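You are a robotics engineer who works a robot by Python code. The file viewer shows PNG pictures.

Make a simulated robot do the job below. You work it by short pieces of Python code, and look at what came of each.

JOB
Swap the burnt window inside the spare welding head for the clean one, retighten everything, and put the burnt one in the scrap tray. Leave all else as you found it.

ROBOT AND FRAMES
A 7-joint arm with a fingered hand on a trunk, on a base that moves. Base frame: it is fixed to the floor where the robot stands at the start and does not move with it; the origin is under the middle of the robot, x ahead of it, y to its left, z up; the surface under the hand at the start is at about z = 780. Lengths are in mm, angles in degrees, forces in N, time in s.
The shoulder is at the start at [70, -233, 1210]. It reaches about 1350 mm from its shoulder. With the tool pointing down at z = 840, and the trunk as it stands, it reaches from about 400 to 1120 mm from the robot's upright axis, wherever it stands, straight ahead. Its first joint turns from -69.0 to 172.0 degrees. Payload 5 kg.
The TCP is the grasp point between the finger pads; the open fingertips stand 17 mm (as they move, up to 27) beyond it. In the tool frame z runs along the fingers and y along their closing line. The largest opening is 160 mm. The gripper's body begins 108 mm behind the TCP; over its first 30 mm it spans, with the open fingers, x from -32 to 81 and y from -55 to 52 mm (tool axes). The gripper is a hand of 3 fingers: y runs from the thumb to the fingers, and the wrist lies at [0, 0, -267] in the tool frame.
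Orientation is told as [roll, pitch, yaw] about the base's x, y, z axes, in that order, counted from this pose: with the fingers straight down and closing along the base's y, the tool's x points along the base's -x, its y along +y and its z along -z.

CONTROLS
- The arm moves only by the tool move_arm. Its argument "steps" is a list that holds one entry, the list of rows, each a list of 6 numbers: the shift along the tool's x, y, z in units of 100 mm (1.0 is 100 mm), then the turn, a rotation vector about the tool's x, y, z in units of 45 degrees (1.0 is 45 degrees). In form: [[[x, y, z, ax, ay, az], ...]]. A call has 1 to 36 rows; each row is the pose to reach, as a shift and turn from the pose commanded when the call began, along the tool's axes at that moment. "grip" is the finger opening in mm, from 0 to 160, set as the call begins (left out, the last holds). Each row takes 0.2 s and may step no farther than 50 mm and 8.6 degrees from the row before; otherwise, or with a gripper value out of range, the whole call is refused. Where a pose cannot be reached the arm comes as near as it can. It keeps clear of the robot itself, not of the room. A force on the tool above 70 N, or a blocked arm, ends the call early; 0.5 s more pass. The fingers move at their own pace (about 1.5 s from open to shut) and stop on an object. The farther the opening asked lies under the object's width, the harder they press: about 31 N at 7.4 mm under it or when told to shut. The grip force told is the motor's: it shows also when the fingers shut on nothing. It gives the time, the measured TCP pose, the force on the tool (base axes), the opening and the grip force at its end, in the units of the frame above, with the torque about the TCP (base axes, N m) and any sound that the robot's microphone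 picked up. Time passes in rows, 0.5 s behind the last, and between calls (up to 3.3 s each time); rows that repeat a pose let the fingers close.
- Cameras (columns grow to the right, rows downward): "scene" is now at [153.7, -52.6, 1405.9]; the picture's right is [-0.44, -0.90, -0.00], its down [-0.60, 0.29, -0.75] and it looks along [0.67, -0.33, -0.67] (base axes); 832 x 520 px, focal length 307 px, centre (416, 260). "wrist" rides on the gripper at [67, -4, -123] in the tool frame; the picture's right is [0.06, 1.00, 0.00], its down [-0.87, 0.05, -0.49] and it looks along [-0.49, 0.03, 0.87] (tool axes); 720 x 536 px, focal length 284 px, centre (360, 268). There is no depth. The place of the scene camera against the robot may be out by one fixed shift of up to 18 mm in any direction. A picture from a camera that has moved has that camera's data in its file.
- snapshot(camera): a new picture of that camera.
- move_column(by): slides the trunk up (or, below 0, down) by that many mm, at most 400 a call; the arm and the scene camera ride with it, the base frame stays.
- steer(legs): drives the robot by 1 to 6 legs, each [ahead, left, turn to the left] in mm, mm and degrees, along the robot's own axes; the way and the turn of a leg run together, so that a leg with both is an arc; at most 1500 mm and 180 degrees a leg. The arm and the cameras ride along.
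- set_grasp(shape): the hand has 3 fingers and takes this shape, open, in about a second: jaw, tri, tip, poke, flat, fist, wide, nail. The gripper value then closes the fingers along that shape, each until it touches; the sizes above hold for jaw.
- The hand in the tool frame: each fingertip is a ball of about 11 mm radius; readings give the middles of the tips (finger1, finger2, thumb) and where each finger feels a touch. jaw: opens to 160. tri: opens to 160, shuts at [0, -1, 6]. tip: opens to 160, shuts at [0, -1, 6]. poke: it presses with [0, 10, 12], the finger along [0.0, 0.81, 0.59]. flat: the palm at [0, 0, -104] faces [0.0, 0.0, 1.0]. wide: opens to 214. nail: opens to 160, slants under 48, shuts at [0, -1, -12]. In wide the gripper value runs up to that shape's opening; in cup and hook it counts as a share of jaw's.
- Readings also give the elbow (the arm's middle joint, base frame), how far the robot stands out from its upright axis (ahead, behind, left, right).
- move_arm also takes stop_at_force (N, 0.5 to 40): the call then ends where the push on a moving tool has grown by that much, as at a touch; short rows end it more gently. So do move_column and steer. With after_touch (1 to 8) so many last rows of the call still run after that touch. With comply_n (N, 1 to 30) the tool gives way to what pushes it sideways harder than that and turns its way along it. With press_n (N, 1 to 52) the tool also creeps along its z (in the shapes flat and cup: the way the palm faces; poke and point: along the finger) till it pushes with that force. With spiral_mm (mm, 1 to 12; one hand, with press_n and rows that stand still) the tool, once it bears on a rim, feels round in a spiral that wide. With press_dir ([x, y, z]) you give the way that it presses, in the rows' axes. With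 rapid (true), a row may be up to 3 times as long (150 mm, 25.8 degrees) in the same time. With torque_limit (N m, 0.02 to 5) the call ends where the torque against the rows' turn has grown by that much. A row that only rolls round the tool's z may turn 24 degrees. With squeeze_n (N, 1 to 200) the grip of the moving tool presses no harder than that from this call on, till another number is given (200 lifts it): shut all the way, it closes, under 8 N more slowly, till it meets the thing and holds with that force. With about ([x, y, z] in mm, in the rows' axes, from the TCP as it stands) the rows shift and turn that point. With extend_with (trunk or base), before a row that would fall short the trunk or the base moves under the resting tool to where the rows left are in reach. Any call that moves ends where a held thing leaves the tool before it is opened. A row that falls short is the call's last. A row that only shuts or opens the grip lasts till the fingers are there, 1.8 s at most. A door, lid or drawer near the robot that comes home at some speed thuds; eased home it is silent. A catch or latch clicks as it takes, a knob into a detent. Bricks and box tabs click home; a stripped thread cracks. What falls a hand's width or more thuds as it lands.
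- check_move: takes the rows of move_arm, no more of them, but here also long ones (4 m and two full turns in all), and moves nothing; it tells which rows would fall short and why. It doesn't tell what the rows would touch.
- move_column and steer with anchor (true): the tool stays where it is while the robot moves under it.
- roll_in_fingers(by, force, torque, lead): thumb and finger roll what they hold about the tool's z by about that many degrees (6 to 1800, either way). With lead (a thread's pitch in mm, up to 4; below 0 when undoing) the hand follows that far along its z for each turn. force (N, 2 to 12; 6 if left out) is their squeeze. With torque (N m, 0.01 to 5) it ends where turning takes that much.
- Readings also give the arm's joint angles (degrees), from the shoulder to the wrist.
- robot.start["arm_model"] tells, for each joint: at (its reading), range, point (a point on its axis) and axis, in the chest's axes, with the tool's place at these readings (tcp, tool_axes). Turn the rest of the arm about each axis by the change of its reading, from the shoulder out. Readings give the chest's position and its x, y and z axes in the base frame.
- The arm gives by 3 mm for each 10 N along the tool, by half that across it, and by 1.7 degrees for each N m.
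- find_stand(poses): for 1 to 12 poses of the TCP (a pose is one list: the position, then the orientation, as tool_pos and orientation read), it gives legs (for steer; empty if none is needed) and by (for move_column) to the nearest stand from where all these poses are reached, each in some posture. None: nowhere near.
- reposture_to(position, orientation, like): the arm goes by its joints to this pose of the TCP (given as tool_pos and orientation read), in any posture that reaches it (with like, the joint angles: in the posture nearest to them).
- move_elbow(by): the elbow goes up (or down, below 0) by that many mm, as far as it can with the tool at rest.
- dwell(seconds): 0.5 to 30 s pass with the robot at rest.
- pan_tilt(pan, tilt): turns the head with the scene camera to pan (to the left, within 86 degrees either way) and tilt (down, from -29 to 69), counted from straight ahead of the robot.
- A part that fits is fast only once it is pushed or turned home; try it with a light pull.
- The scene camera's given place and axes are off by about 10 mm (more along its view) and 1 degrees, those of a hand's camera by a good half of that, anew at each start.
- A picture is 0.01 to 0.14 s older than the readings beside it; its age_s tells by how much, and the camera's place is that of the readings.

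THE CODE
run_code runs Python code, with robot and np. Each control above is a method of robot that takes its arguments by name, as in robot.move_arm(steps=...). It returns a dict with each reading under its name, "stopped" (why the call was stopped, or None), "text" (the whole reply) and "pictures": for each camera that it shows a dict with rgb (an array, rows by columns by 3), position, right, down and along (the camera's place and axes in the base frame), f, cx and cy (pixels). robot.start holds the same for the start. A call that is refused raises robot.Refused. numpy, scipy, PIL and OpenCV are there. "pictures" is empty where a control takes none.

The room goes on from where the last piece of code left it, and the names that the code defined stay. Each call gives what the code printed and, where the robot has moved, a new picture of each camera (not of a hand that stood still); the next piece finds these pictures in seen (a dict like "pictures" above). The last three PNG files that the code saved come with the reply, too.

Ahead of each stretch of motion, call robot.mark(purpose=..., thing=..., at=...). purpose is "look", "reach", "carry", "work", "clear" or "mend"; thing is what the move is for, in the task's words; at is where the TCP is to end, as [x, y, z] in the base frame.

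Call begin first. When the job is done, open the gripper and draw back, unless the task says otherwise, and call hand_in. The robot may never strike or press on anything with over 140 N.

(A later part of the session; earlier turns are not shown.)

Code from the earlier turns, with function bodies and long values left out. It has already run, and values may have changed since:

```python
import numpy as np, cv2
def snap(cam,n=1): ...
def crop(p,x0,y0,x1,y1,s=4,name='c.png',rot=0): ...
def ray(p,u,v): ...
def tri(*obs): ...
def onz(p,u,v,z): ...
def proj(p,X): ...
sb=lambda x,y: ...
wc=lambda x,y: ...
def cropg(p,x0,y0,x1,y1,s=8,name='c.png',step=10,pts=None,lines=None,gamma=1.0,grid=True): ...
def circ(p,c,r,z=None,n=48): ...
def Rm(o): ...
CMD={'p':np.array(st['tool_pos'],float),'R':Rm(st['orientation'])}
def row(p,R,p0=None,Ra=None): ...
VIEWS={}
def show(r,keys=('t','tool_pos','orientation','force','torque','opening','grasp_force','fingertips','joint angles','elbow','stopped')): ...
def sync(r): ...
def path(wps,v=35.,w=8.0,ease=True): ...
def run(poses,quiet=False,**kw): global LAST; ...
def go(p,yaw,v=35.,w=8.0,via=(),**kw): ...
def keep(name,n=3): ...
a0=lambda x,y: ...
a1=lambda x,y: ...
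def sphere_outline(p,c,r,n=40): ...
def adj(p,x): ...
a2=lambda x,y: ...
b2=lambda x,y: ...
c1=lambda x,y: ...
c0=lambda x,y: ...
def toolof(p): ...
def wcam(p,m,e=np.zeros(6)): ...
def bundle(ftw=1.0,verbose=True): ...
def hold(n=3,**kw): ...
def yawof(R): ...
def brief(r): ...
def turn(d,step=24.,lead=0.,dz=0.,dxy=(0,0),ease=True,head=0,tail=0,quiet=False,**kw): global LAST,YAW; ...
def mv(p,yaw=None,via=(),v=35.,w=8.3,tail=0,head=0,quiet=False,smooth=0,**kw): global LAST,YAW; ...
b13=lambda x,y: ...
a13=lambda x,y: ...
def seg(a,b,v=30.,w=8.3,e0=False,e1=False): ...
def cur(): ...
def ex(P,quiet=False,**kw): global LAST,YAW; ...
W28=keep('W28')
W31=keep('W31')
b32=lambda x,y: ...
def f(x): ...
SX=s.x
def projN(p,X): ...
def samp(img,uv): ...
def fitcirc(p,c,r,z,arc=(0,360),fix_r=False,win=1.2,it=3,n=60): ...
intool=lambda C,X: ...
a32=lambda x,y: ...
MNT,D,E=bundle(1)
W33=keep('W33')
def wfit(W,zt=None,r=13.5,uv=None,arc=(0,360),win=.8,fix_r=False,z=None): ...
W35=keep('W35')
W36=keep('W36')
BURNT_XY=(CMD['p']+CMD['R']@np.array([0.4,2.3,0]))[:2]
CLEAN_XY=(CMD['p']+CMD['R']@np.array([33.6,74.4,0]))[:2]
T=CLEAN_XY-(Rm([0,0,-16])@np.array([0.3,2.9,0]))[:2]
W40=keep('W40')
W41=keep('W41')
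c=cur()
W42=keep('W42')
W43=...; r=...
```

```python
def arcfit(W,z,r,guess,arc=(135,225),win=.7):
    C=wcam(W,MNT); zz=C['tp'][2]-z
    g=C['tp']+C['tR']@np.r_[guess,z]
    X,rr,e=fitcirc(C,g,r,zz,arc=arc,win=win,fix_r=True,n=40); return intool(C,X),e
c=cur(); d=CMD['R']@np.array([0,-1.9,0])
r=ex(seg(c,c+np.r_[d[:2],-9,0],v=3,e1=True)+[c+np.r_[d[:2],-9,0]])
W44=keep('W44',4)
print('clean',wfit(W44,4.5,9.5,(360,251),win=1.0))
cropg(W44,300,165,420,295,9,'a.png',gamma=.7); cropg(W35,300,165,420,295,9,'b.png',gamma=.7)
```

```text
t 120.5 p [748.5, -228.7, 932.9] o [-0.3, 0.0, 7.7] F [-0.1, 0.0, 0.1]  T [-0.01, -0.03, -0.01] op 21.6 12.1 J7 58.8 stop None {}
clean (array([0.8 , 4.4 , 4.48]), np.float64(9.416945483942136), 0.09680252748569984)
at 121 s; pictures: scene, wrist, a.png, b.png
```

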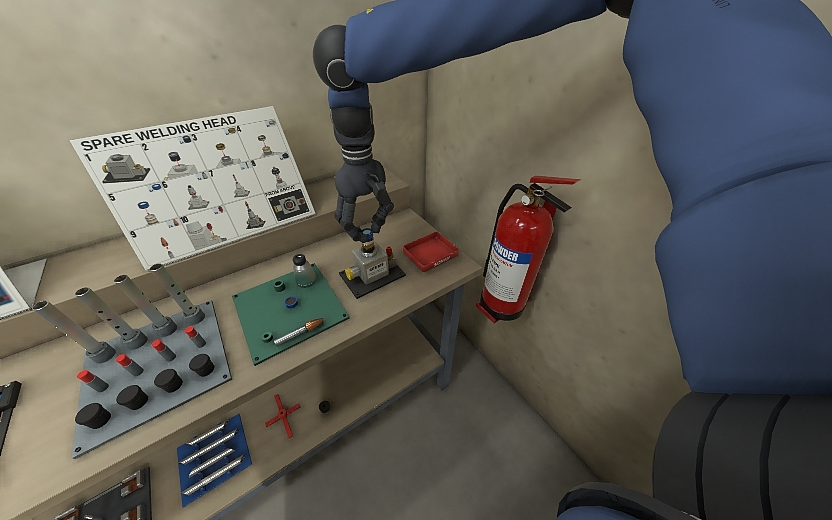

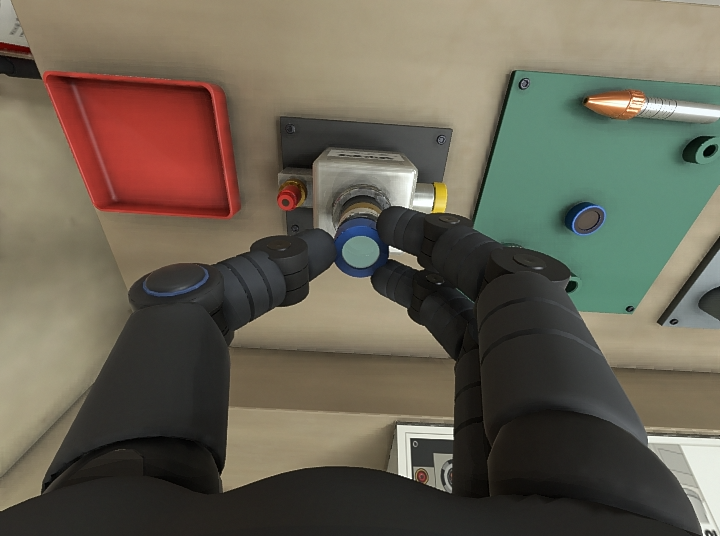

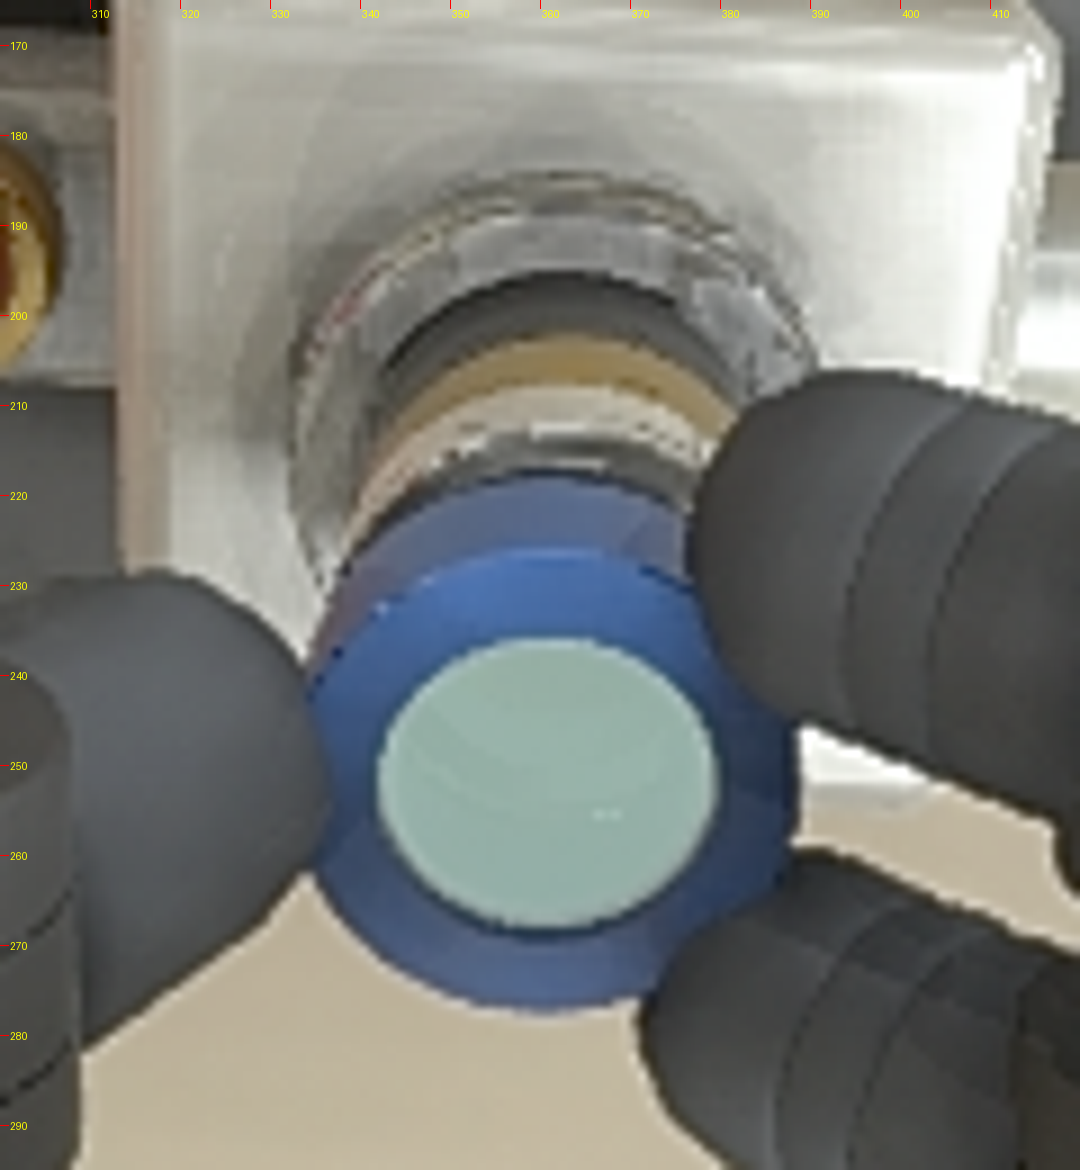

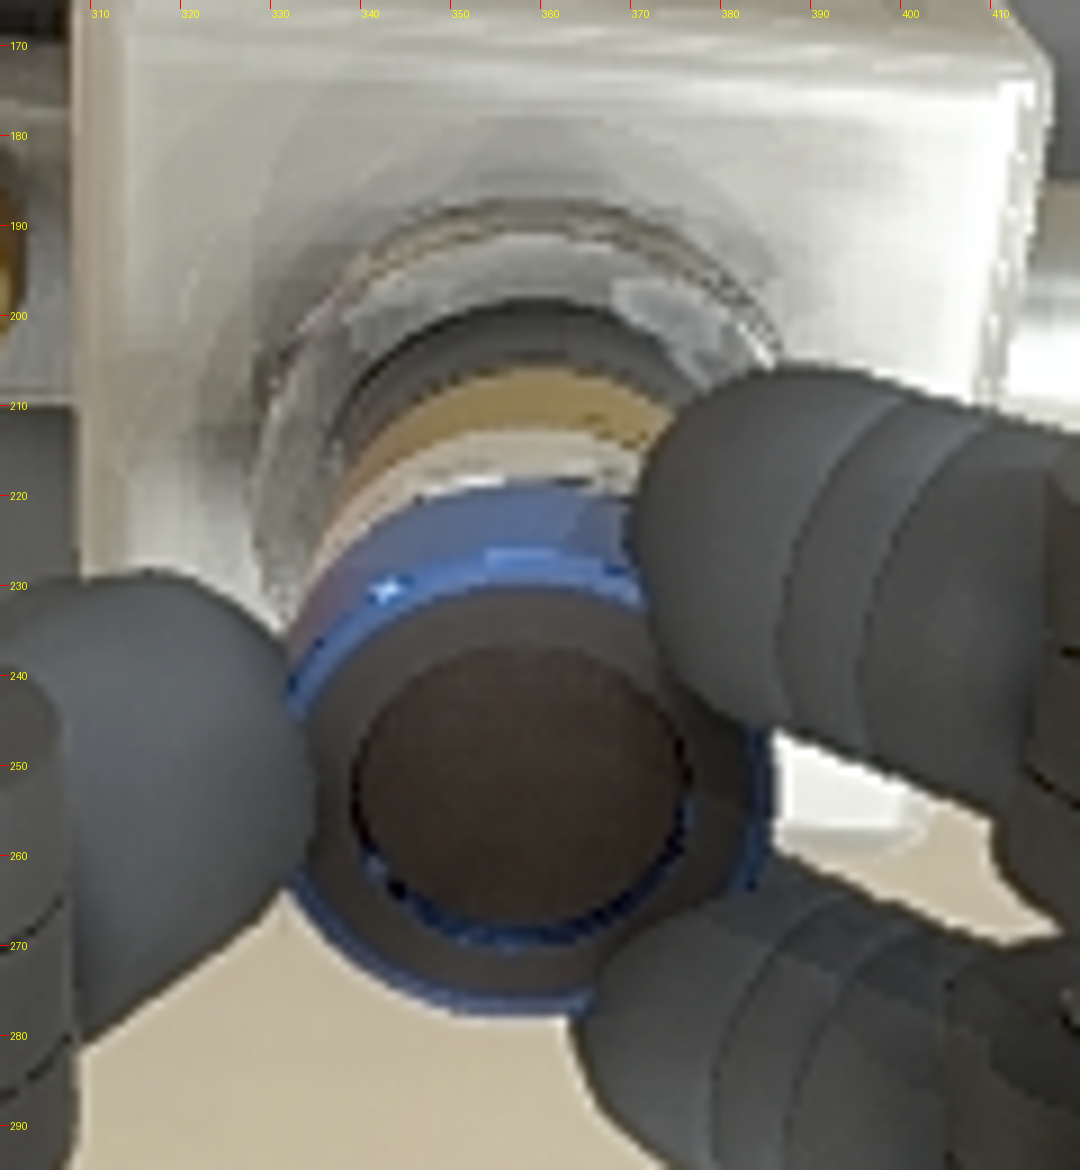

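```python
def arcfit(W,zt,r,v0,u0,arc=(140,236),win=.6):
    C=wcam(W,MNT); zz=C['tp'][2]-zt
    a=onz(C,u0,v0,zz); g=a-C['tR']@np.array([r,0,0])
    X,rr,e=fitcirc(C,g,r,zz,arc=arc,win=win,fix_r=True,n=40); return intool(C,X)[:2],round(e,2)
# edges: collar/black, black/brass, brass/white ; heights relative to the window top at seat (3.5 below TCP at z=924)
for nm,W,zc,u0,vs in [('W33',W33,924,354.5,(198.3,205.8,212.6)),('W35',W35,924,358.5,(198,205.7,212.6)),('W36',W36,938,360,(193.3,199.8,205.4)),('W43',W43,940,359,(192,198.7,203.6)),('W44',W44,931.5,362.3,(195,202,207.7))]:
    print(nm,[arcfit(W,zc-z,14.8,v,u0) for z,v in zip((874,890,901),vs)])
```

```text
W33 [(array([1.68, 0.35]), 0.1), (array([1.3 , 0.37]), 0.07), (array([1.05, 0.02]), 0.06)]
W35 [(array([1.81, 3.17]), 0.09), (array([1.37, 3.73]), 0.11), (array([1.13, 3.  ]), 0.09)]
W36 [(array([1.37, 4.14]), 0.13), (array([0.93, 4.26]), 0.08), (array([0.91, 3.59]), 0.11)]
W43 [(array([1.59, 3.2 ]), 0.11), (array([1.33, 3.77]), 0.07), (array([1.38, 3.1 ]), 0.05)]
W44 [(array([1.86, 5.17]), 0.09), (array([1.53, 5.77]), 0.07), (array([1.65, 5.05]), 0.09)]
at 121 s; pictures: none, as the robot has not moved
```

```python
c=cur(); d=CMD['R']@np.array([0.2,0.55,0]); c1_=c+np.r_[d[:2],-1.5,0]
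r=ex([c1_],quiet=True)
c=cur()
r=ex(seg(c,c+[0,0,-8,0],v=0.7),stop_at_force=2.0); print(r['fingertips'],r.get('touch'),CMD['p'])
W45=keep('W45',4); S10=adj(snap('scene',3),SX)
print('clean',wfit(W45,4.5,9.5,(360,251),win=1.0))
cropg(W45,300,165,420,295,9,'a.png',gamma=.7); cropg(S10,335,205,405,270,14,'c.png',gamma=.7)
```

```text
t 124.2 p [749.5, -230.1, 925.6] o [-0.3, 0.0, 7.7] F [0.6, 0.3, 1.3]  T [0.04, -0.02, -0.02] op 21.9 12.1 J7 58.9 stop stopped in row 12: the force on the tool changed by as much as was asked; the commanded pose now lies on the row's line, as far along as the tool got {}
[[15.5, 21.7, 5.5], [-14.5, 20.4, 4.5], [0.1, -20.7, 3.8]] [[10.3, 15.2, 6.4], [-8.7, 15.5, 5.5], [0.4, -11.7, 3.9]] [ 749.09 -229.66  925.6 ]
clean (array([0.67, 4.18, 4.47]), np.float64(9.46751936499058), 0.09778304263961513)
at 124 s; pictures: scene, wrist, a.png, c.png
```

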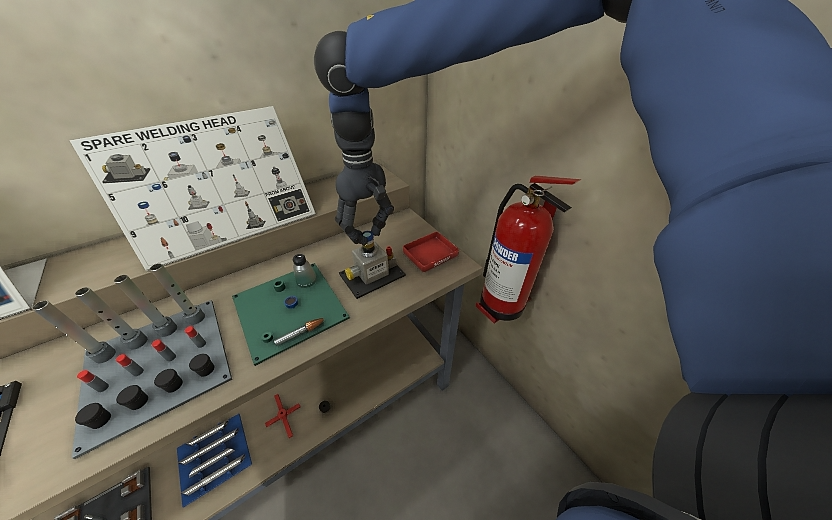

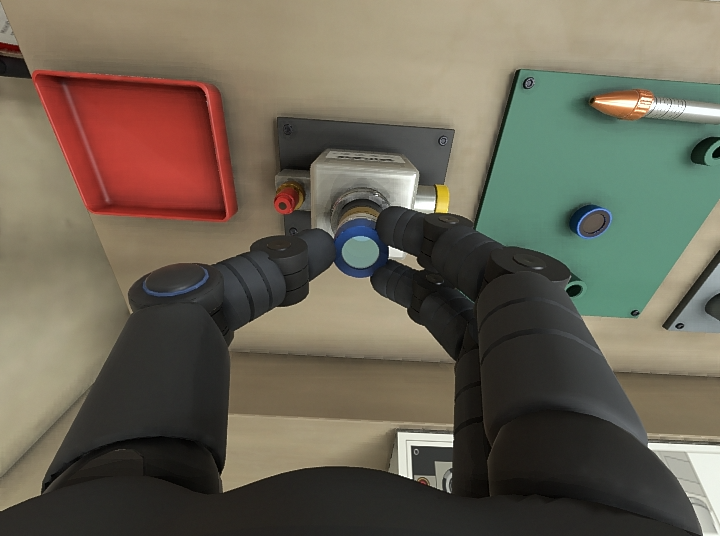

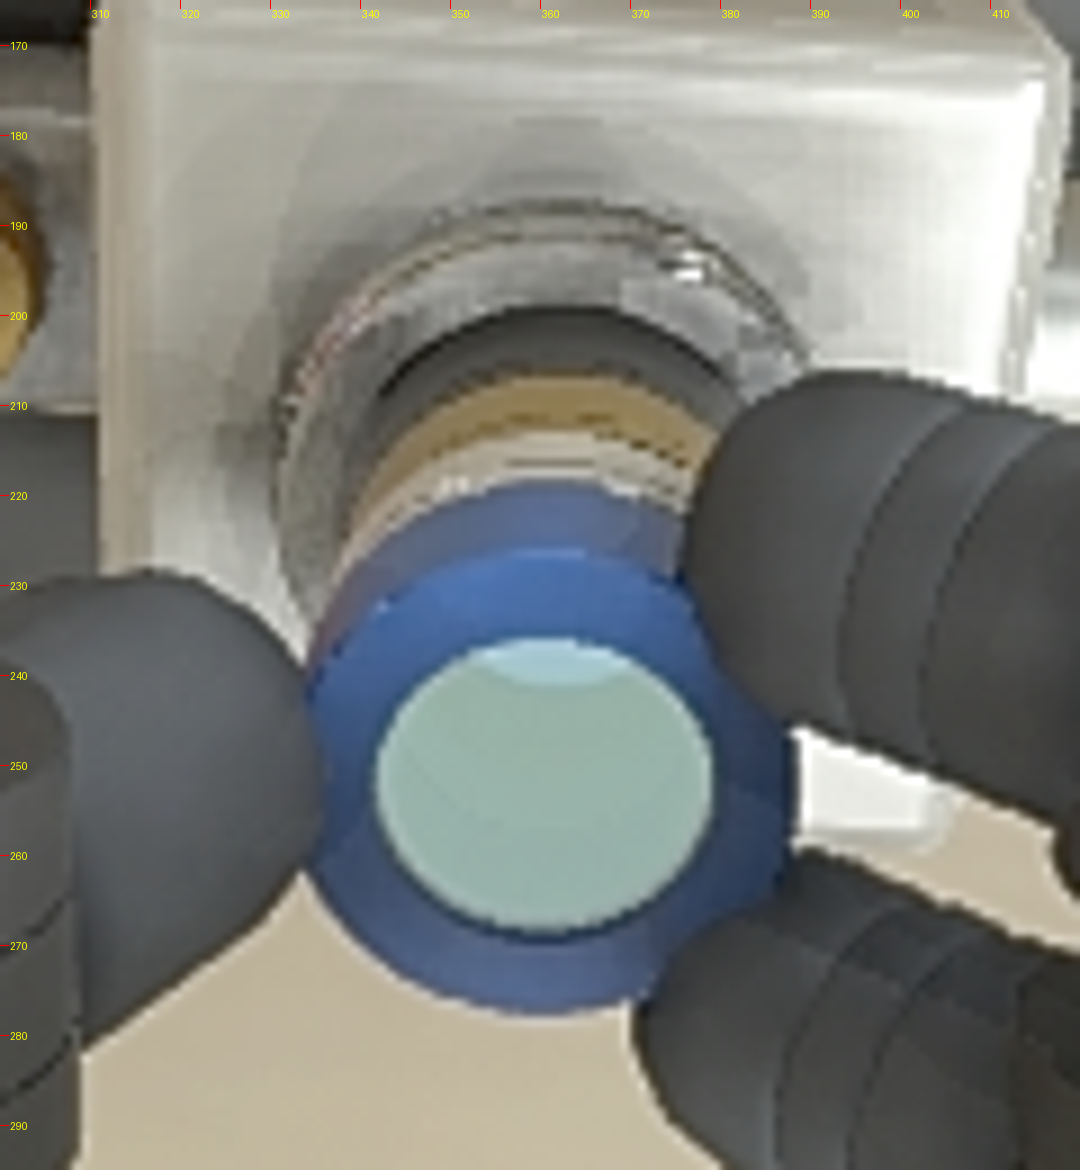

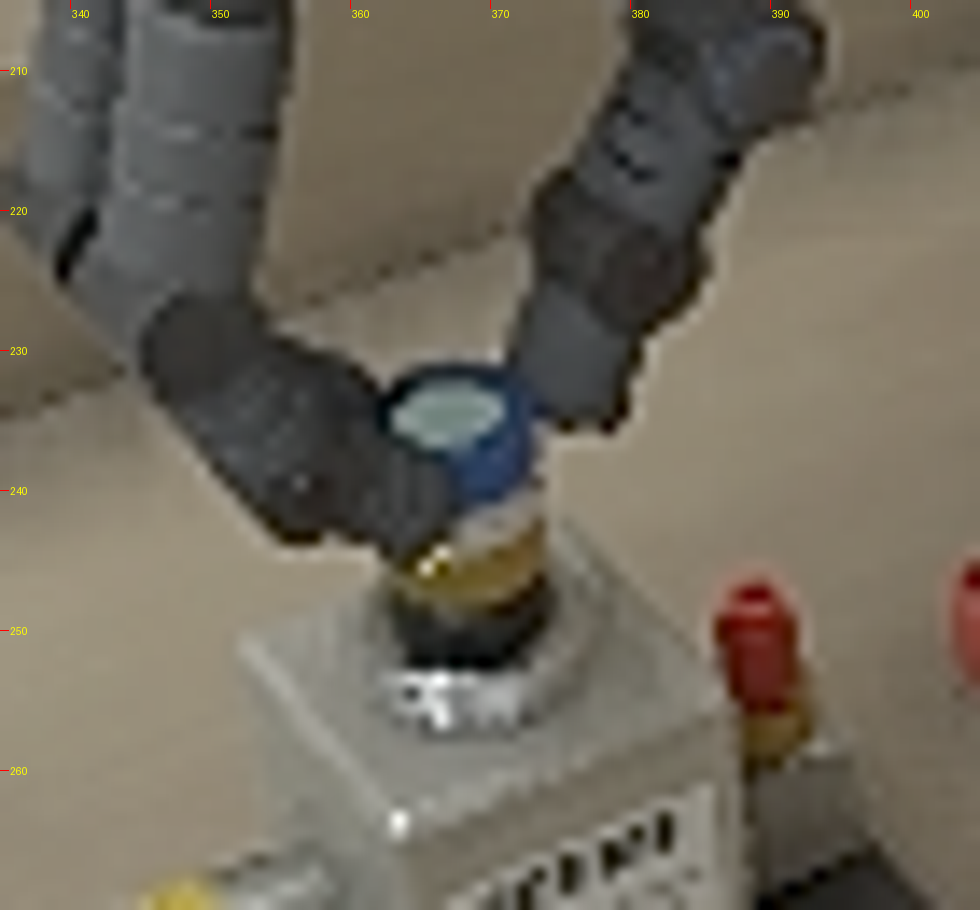

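```python
robot.mark(purpose='clear',thing='clean window',at=[749,-228,962])
c=cur()
r=ex([c]*2,grip=44)
W46=keep('W46',4)
print('clean',wfit(W46,4.5,9.5,(360,251),win=1.0),wfit(W46,4.5,14.8,(360,251),arc=(-80,96)),wfit(W33,3.5,14.8,(352.5,252),arc=(-80,96)))
print([arcfit(W46,924-z,14.8,v,361.5) for z,v in zip((874,890,901),(198.6,206,212.9))])
cropg(W46,300,165,420,295,9,'a.png',gamma=.7); cropg(W33,292,165,412,295,9,'b.png',gamma=.7)
```

```text
t 125.6 p [749.5, -230.0, 925.2] o [-0.3, 0.0, 7.7] F [1.1, 0.2, 0.4] [0.13, 0.04, 0.69] T [0.03, 0.0, 0.0] op 43.9 0.0 J7 59.0 stop None {}
clean (array([0.64, 3.59, 4.48]), np.float64(9.460655721136785), 0.0629507861381553) (array([0.15, 3.59, 4.48]), np.float64(14.931184648673673), 0.07271109267782894) (array([ 0.92, -0.05,  3.5 ]), np.float64(14.832628206182994), 0.05290413594326715)
[(array([1.49, 4.99]), 0.11), (array([1.06, 4.85]), 0.05), (array([0.91, 4.15]), 0.07)]
at 126 s; pictures: scene, wrist, a.png, b.png
```

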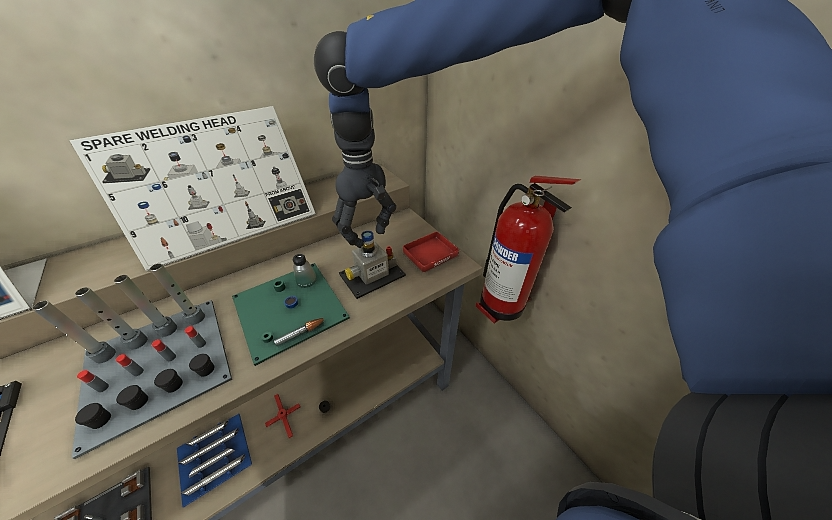

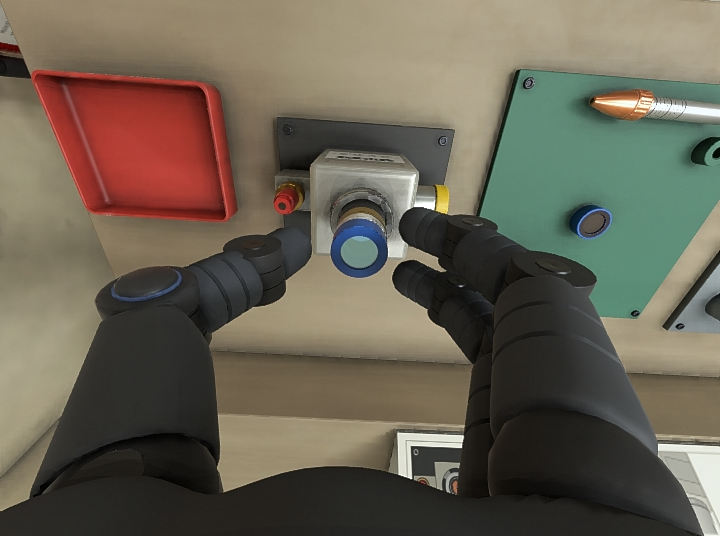

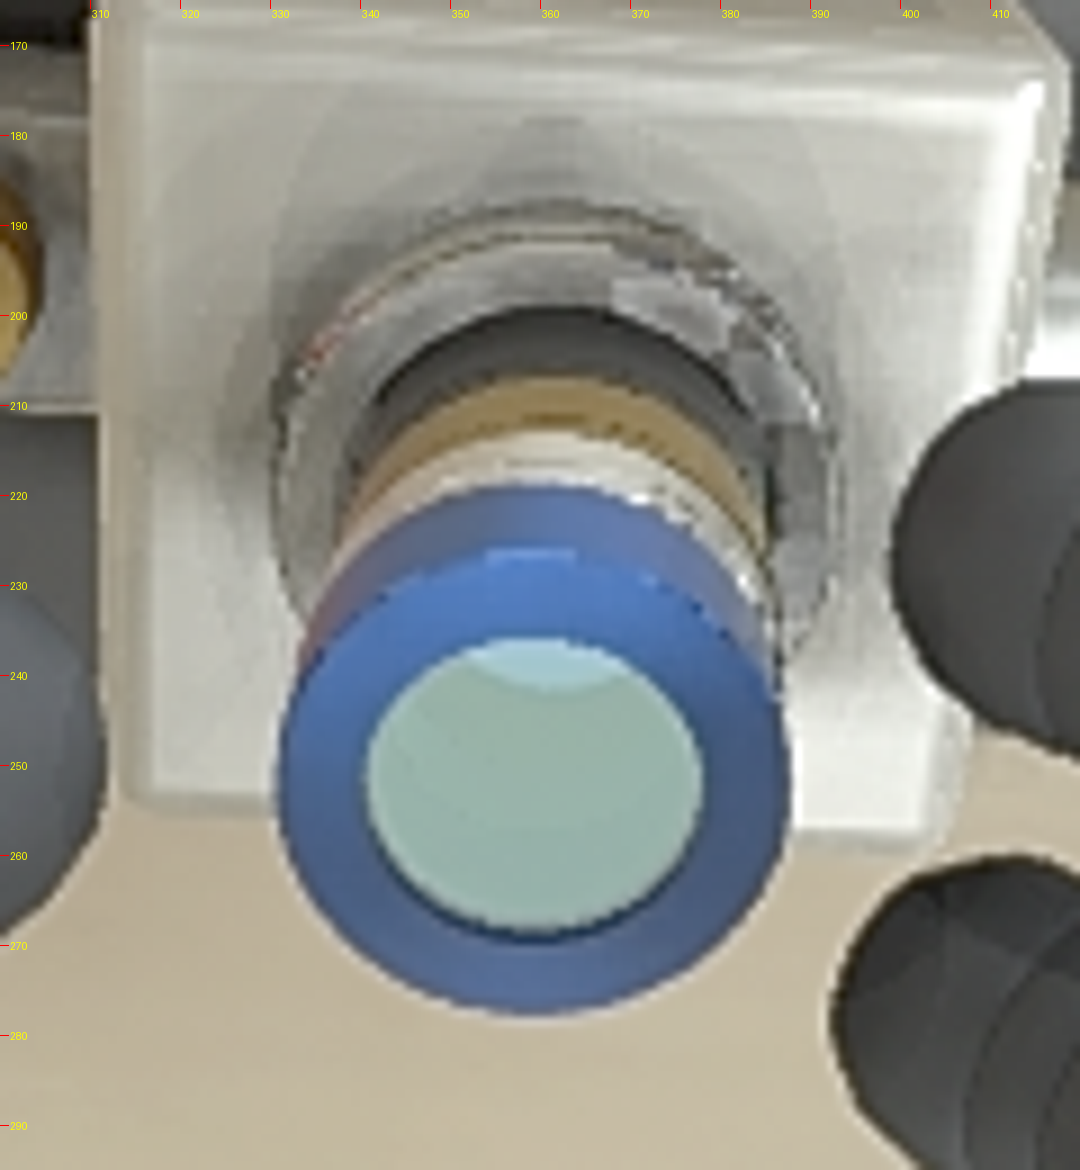

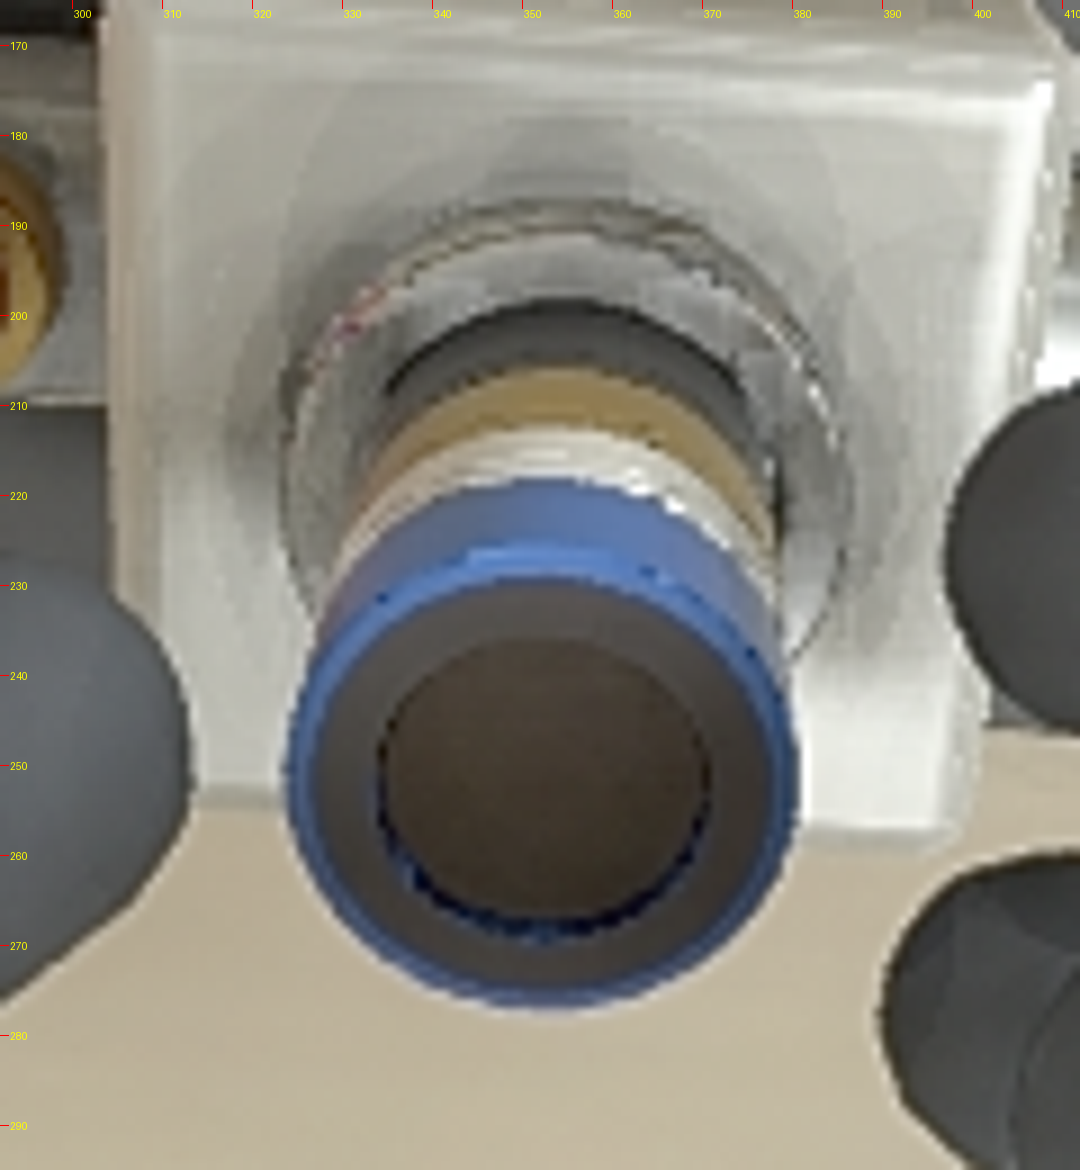

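```python
print(wfit(W31,915-874,6.9,(354.3,226),win=.8),wfit(W31,915-874,12,(354.3,226),win=.8))
robot.mark(purpose='reach',thing='cone',at=[800,-56,816])
c=cur()
r=ex(seg(c,c+[0,0,32,0],v=14,e0=True),quiet=True)
r=mv([800,-58,905],102,via=[([756,-205,968],18),([796,-75,945],84)],v=26,smooth=1,grip=68)
W47=keep('W47')
print(wfit(W47,905-874,6.9,(354,232),win=1.2),wfit(W47,905-874,12,(354,232),win=1.2))
cropg(W47,280,130,440,290,6,'a.png',gamma=.6)
```

```text
(array([ 0.9 ,  0.12, 41.  ]), np.float64(7.3208393413315385), 0.08205524569114298) (array([ 0.92,  0.15, 41.  ]), np.float64(12.460724141505796), 0.06442216121095257)
t 129.5 p [800.5, -58.2, 902.3] o [0.2, 0.2, 101.8] F [-0.1, -0.3, 0.5]  T [-0.02, 0.05, 0.02] op 67.1 0.2 J7 -25.3 stop None {}
(array([ 0.1 ,  0.59, 31.  ]), np.float64(7.3843027054888815), 0.07424589777226043) (array([ 0.05,  0.61, 31.  ]), np.float64(12.606963778405614), 0.08097628083227004)
at 130 s; pictures: scene, wrist, a.png
```

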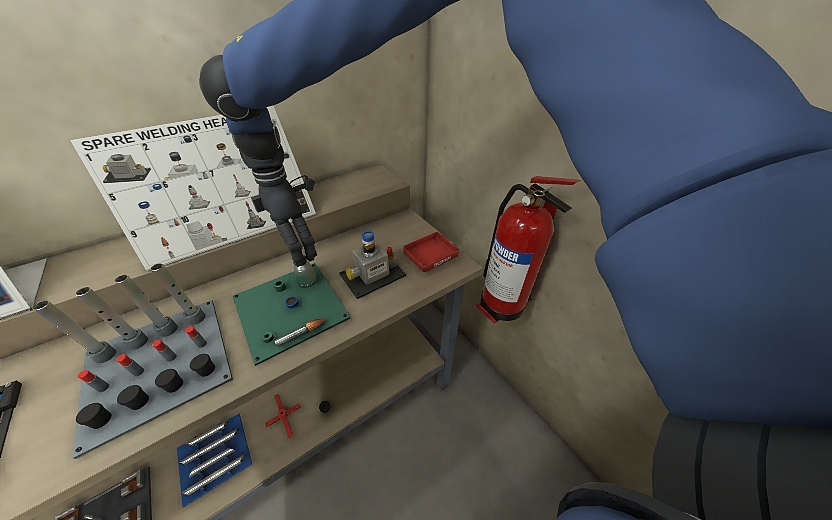

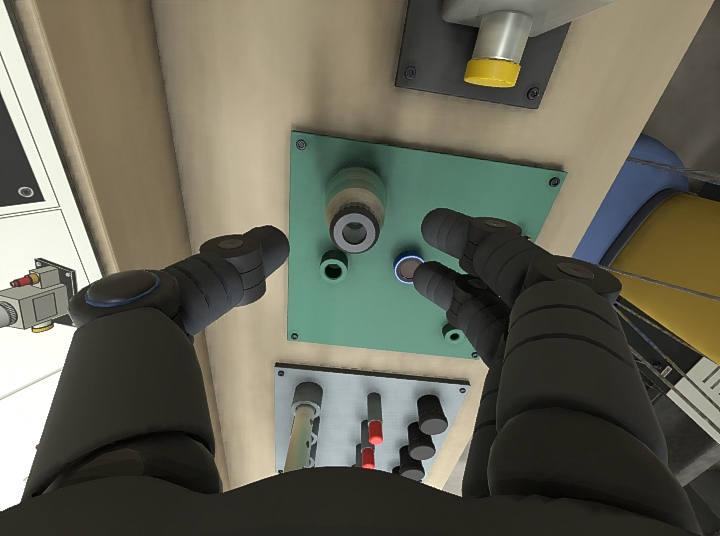

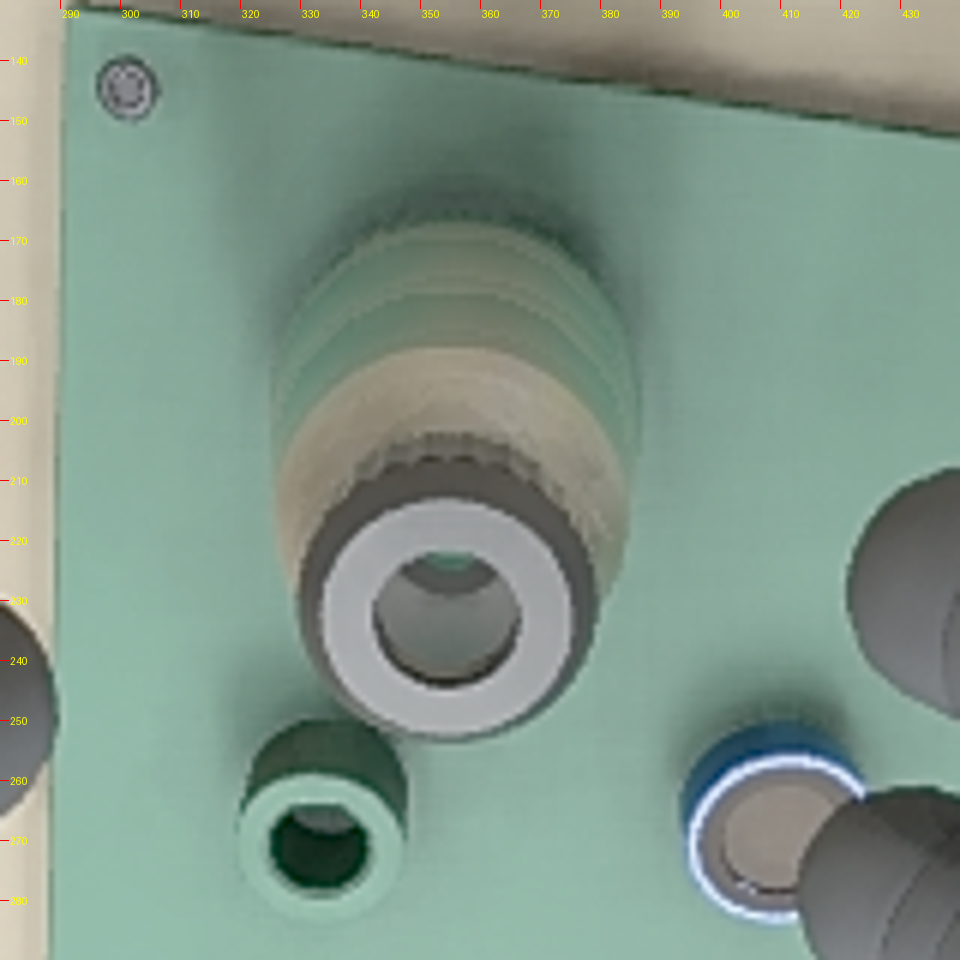

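```python
c=cur()
r=ex(seg(c,[799.6,-58.2,815.5,102],v=20,e0=True,e1=True),grip=58)
r=hold(3,grip=0,squeeze_n=25,quiet=True); brief(r); print(r['fingertips'],r.get('touch'))
W48=keep('W48')
def nutfit(W,zt=-58.5): return wfit(W,zt,12.4,(349.8,330),win=1.0)
for nm in ('W16','W18','W24','W27','W28','W29','W30','W48'): print(nm,nutfit(VIEWS[nm]))
cropg(W48,250,170,450,370,4,'a.png',gamma=.6)
```

```text
t 131.1 p [799.6, -59.1, 813.6] o [0.2, 0.2, 101.7] F [-0.3, 0.0, 0.2]  T [-0.03, 0.01, 0.03] op 57.5 0.1 J7 -24.9 stop None {}
t 132.7 p [799.5, -58.9, 813.7] o [0.2, 0.2, 101.7] F [0.9, -0.6, -0.4] [-0.13, -0.05, 0.07] T [0.0, 0.03, -0.02] op 41.1 25.0 J7 -24.9 stop None {}
[[15.2, 28.1, 6.2], [-14.4, 29.6, 6.4], [0.8, -32.7, 4.0]] [[11.4, 20.6, 7.0], [-11.3, 22.5, 6.9], [-1.0, -23.7, 4.6]]
W16 (array([  1.6 ,   0.48, -58.5 ]), np.float64(12.462021900777277), 0.08325197090077285)
W18 (array([  2.43,   0.77, -58.51]), np.float64(13.077302805020196), 0.22759720882352497)
W24 (array([  2.59,   1.24, -58.5 ]), np.float64(13.220676025834287), 0.21623943617745667)
W27 (array([  2.91,   0.67, -58.49]), np.float64(12.25185015322086), 0.06045058254255409)
W28 (array([  2.97,   1.  , -58.49]), np.float64(12.328467764277947), 0.09250705082747057)
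W29 (array([  3.08,   0.99, -58.49]), np.float64(12.306392523407851), 0.06594478189154085)
W30 (array([  2.43,   0.35, -58.49]), np.float64(12.22151449424515), 0.04994087878421283)
W48 (array([  3.33,  -0.56, -58.49]), np.float64(12.81358595732389), 0.3134352960668725)
at 133 s; pictures: scene, wrist, a.png
```

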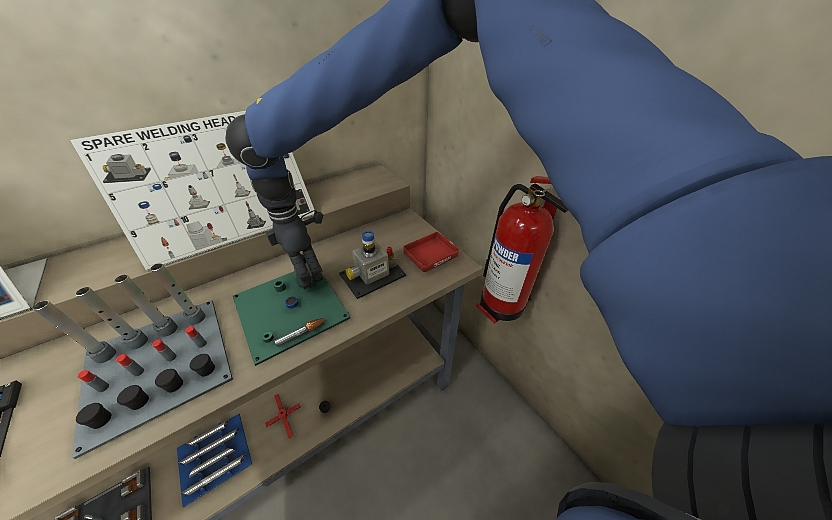

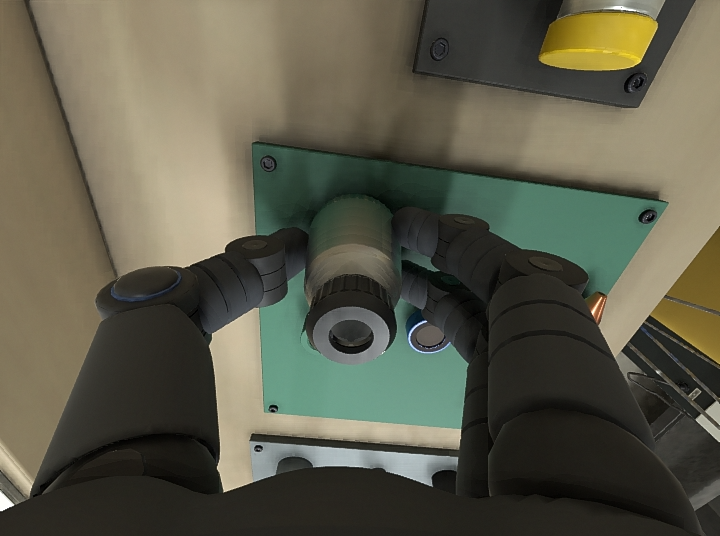

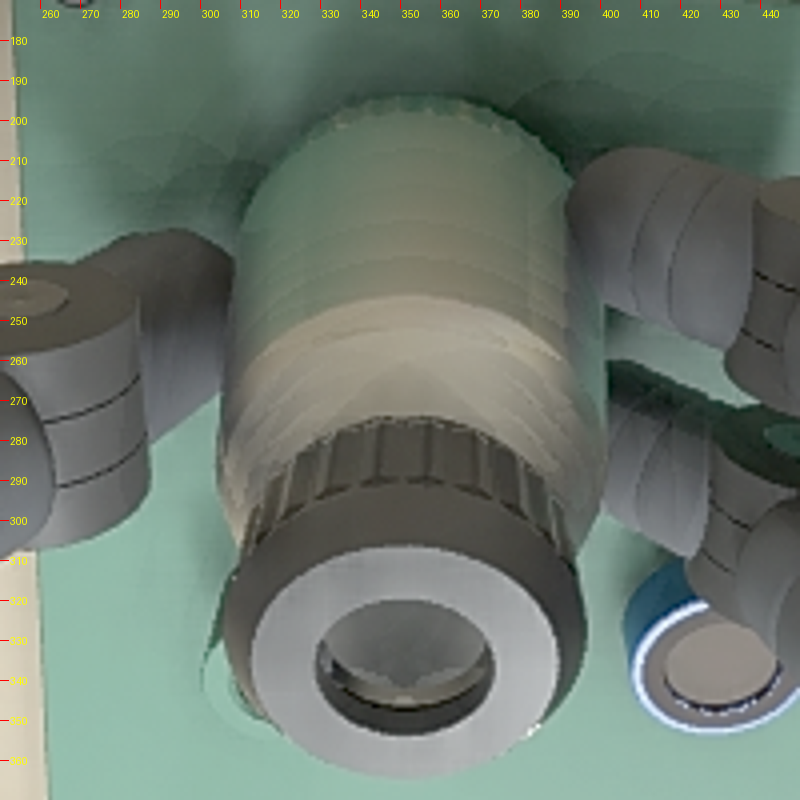

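```python
robot.mark(purpose='carry',thing='cone back onto the head',at=[748.5,-224,900])
r=mv([748.6,-225.8,962],159,via=[([799.6,-58.2,860],104),([792,-95,975],124),([752,-214,988],152),([748.6,-225.8,978],158)],v=26,smooth=2)
W49=keep('W49',4); S11=adj(snap('scene',3),SX)
print(r['fingertips'],r.get('touch'),wfit(W49,-59.5,12.4,(351.3,335.5),win=.8))
cropg(W49,270,110,440,370,4,'a.png',gamma=.6); cropg(S11,330,190,410,300,9,'b.png',gamma=.7)
```

```text
t 136.0 p [748.1, -225.4, 961.7] o [0.3, 0.2, 159.1] F [-0.4, -0.7, -2.0]  T [-0.03, -0.01, -0.01] op 40.2 25.7 J7 -91.1 stop None {}
[[15.2, 28.1, 6.2], [-14.4, 29.6, 6.4], [0.8, -32.7, 4.0]] [[12.0, 21.2, 6.8], [-11.3, 21.7, 6.2], [-1.4, -24.2, 5.1]] (array([  2.55,   1.31, -59.49]), np.float64(12.431138706840015), 0.10969783820038437)
at 136 s; pictures: scene, wrist, a.png, b.png
```

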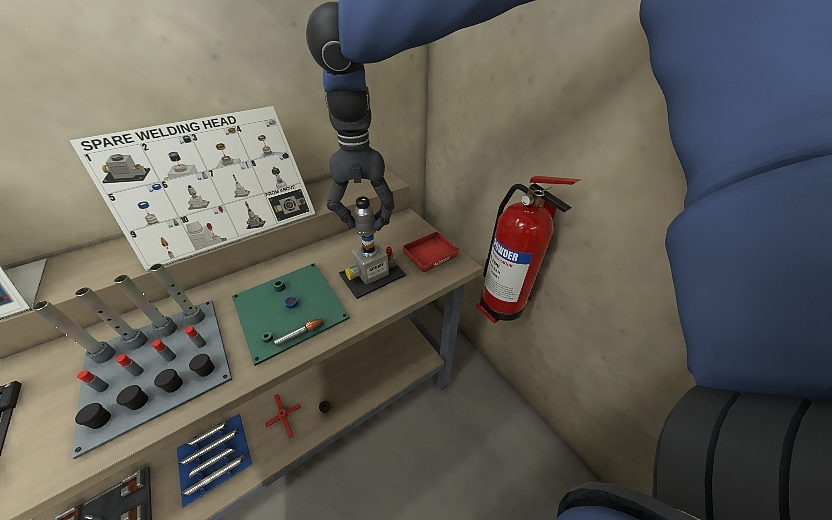

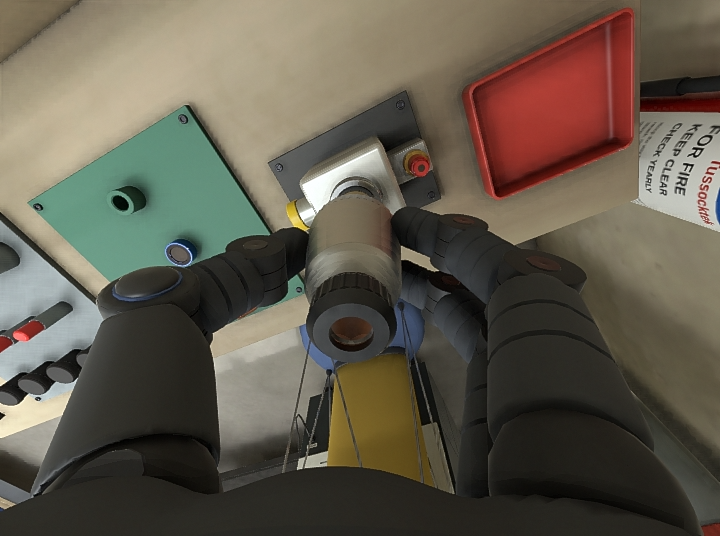

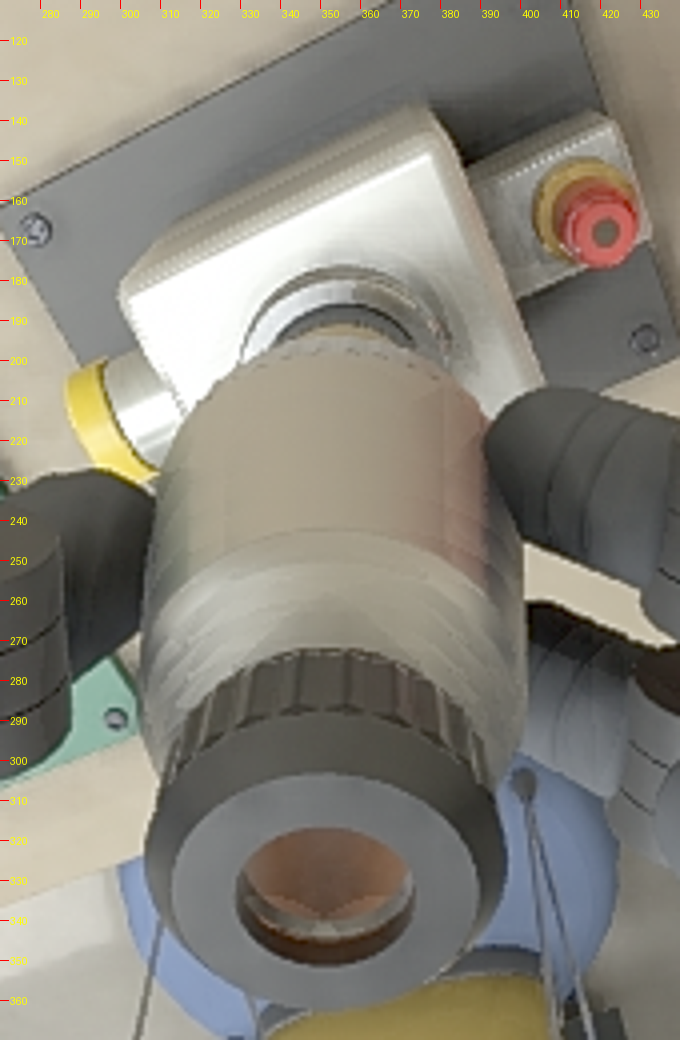

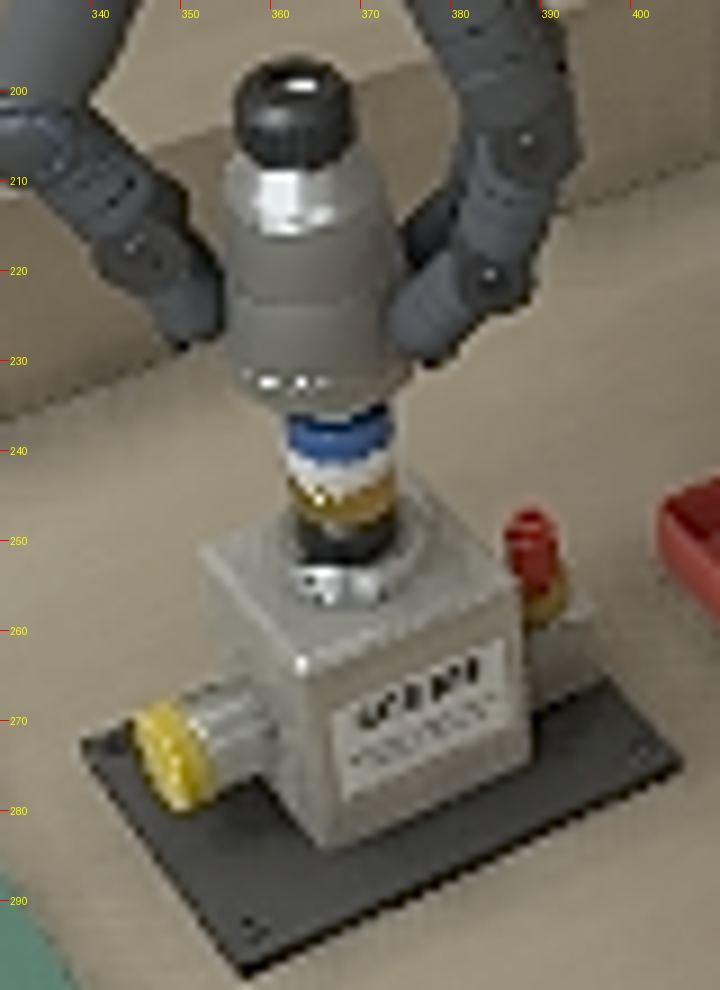

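```python
def arcfit(W,zt,r,v0,u0,half=45,win=.6):
    C=wcam(W,MNT); zz=C['tp'][2]-zt
    a=onz(C,u0,v0,zz); xh=C['tR'][:,0]; g=a-xh*r; a0_=np.degrees(np.arctan2(xh[1],xh[0]))
    X,rr,e=fitcirc(C,g,r,zz,arc=(a0_-half,a0_+half),win=win,fix_r=True,n=40); return intool(C,X)[:2],round(e,2)
for nm,W,zc,u0,v1,v2 in [('W28',W28,968,357,183.3,174.7),('W49',W49,962,356,186,176.7),('W33',W33,924,354.5,198.3,186.8)]:
    print(nm,arcfit(W,zc-874,14.8,v1,u0,half=40),arcfit(W,zc-866,20.5,v2,u0,half=65,win=.9))
for nm,v in [('W28',192.3),('W49',194),('W27',192),('W24',192.5)]:
    print(nm,'cone base',arcfit(VIEWS[nm],25,25,v,352,half=60,win=1.0),'sh',arcfit(VIEWS[nm],-30,20.5,242,351,half=50,win=1.0))
cropg(W28,300,165,410,225,10,'a.png',gamma=.8);cropg(W49,300,165,410,225,10,'b.png',gamma=.8)
```

```text
W28 (array([1.13, 1.36]), 0.09) (array([-0.14,  0.7 ]), 0.16)
W49 (array([0.48, 0.71]), 0.12) (array([0.04, 0.7 ]), 0.12)
W33 (array([1.66, 0.36]), 0.09) (array([1.06, 0.67]), 0.11)
W28 cone base (array([1.29, 0.52]), 0.2) sh (array([1.88, 0.95]), 0.08)
W49 cone base (array([0.64, 0.73]), 0.2) sh (array([1.08, 1.16]), 0.07)
W27 cone base (array([1.21, 0.77]), 0.17) sh (array([1.8 , 0.68]), 0.07)
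W24 cone base (array([1.45, 1.11]), 0.12) sh (array([1.16, 1.02]), 0.08)
at 136 s; pictures: a.png, b.png
```

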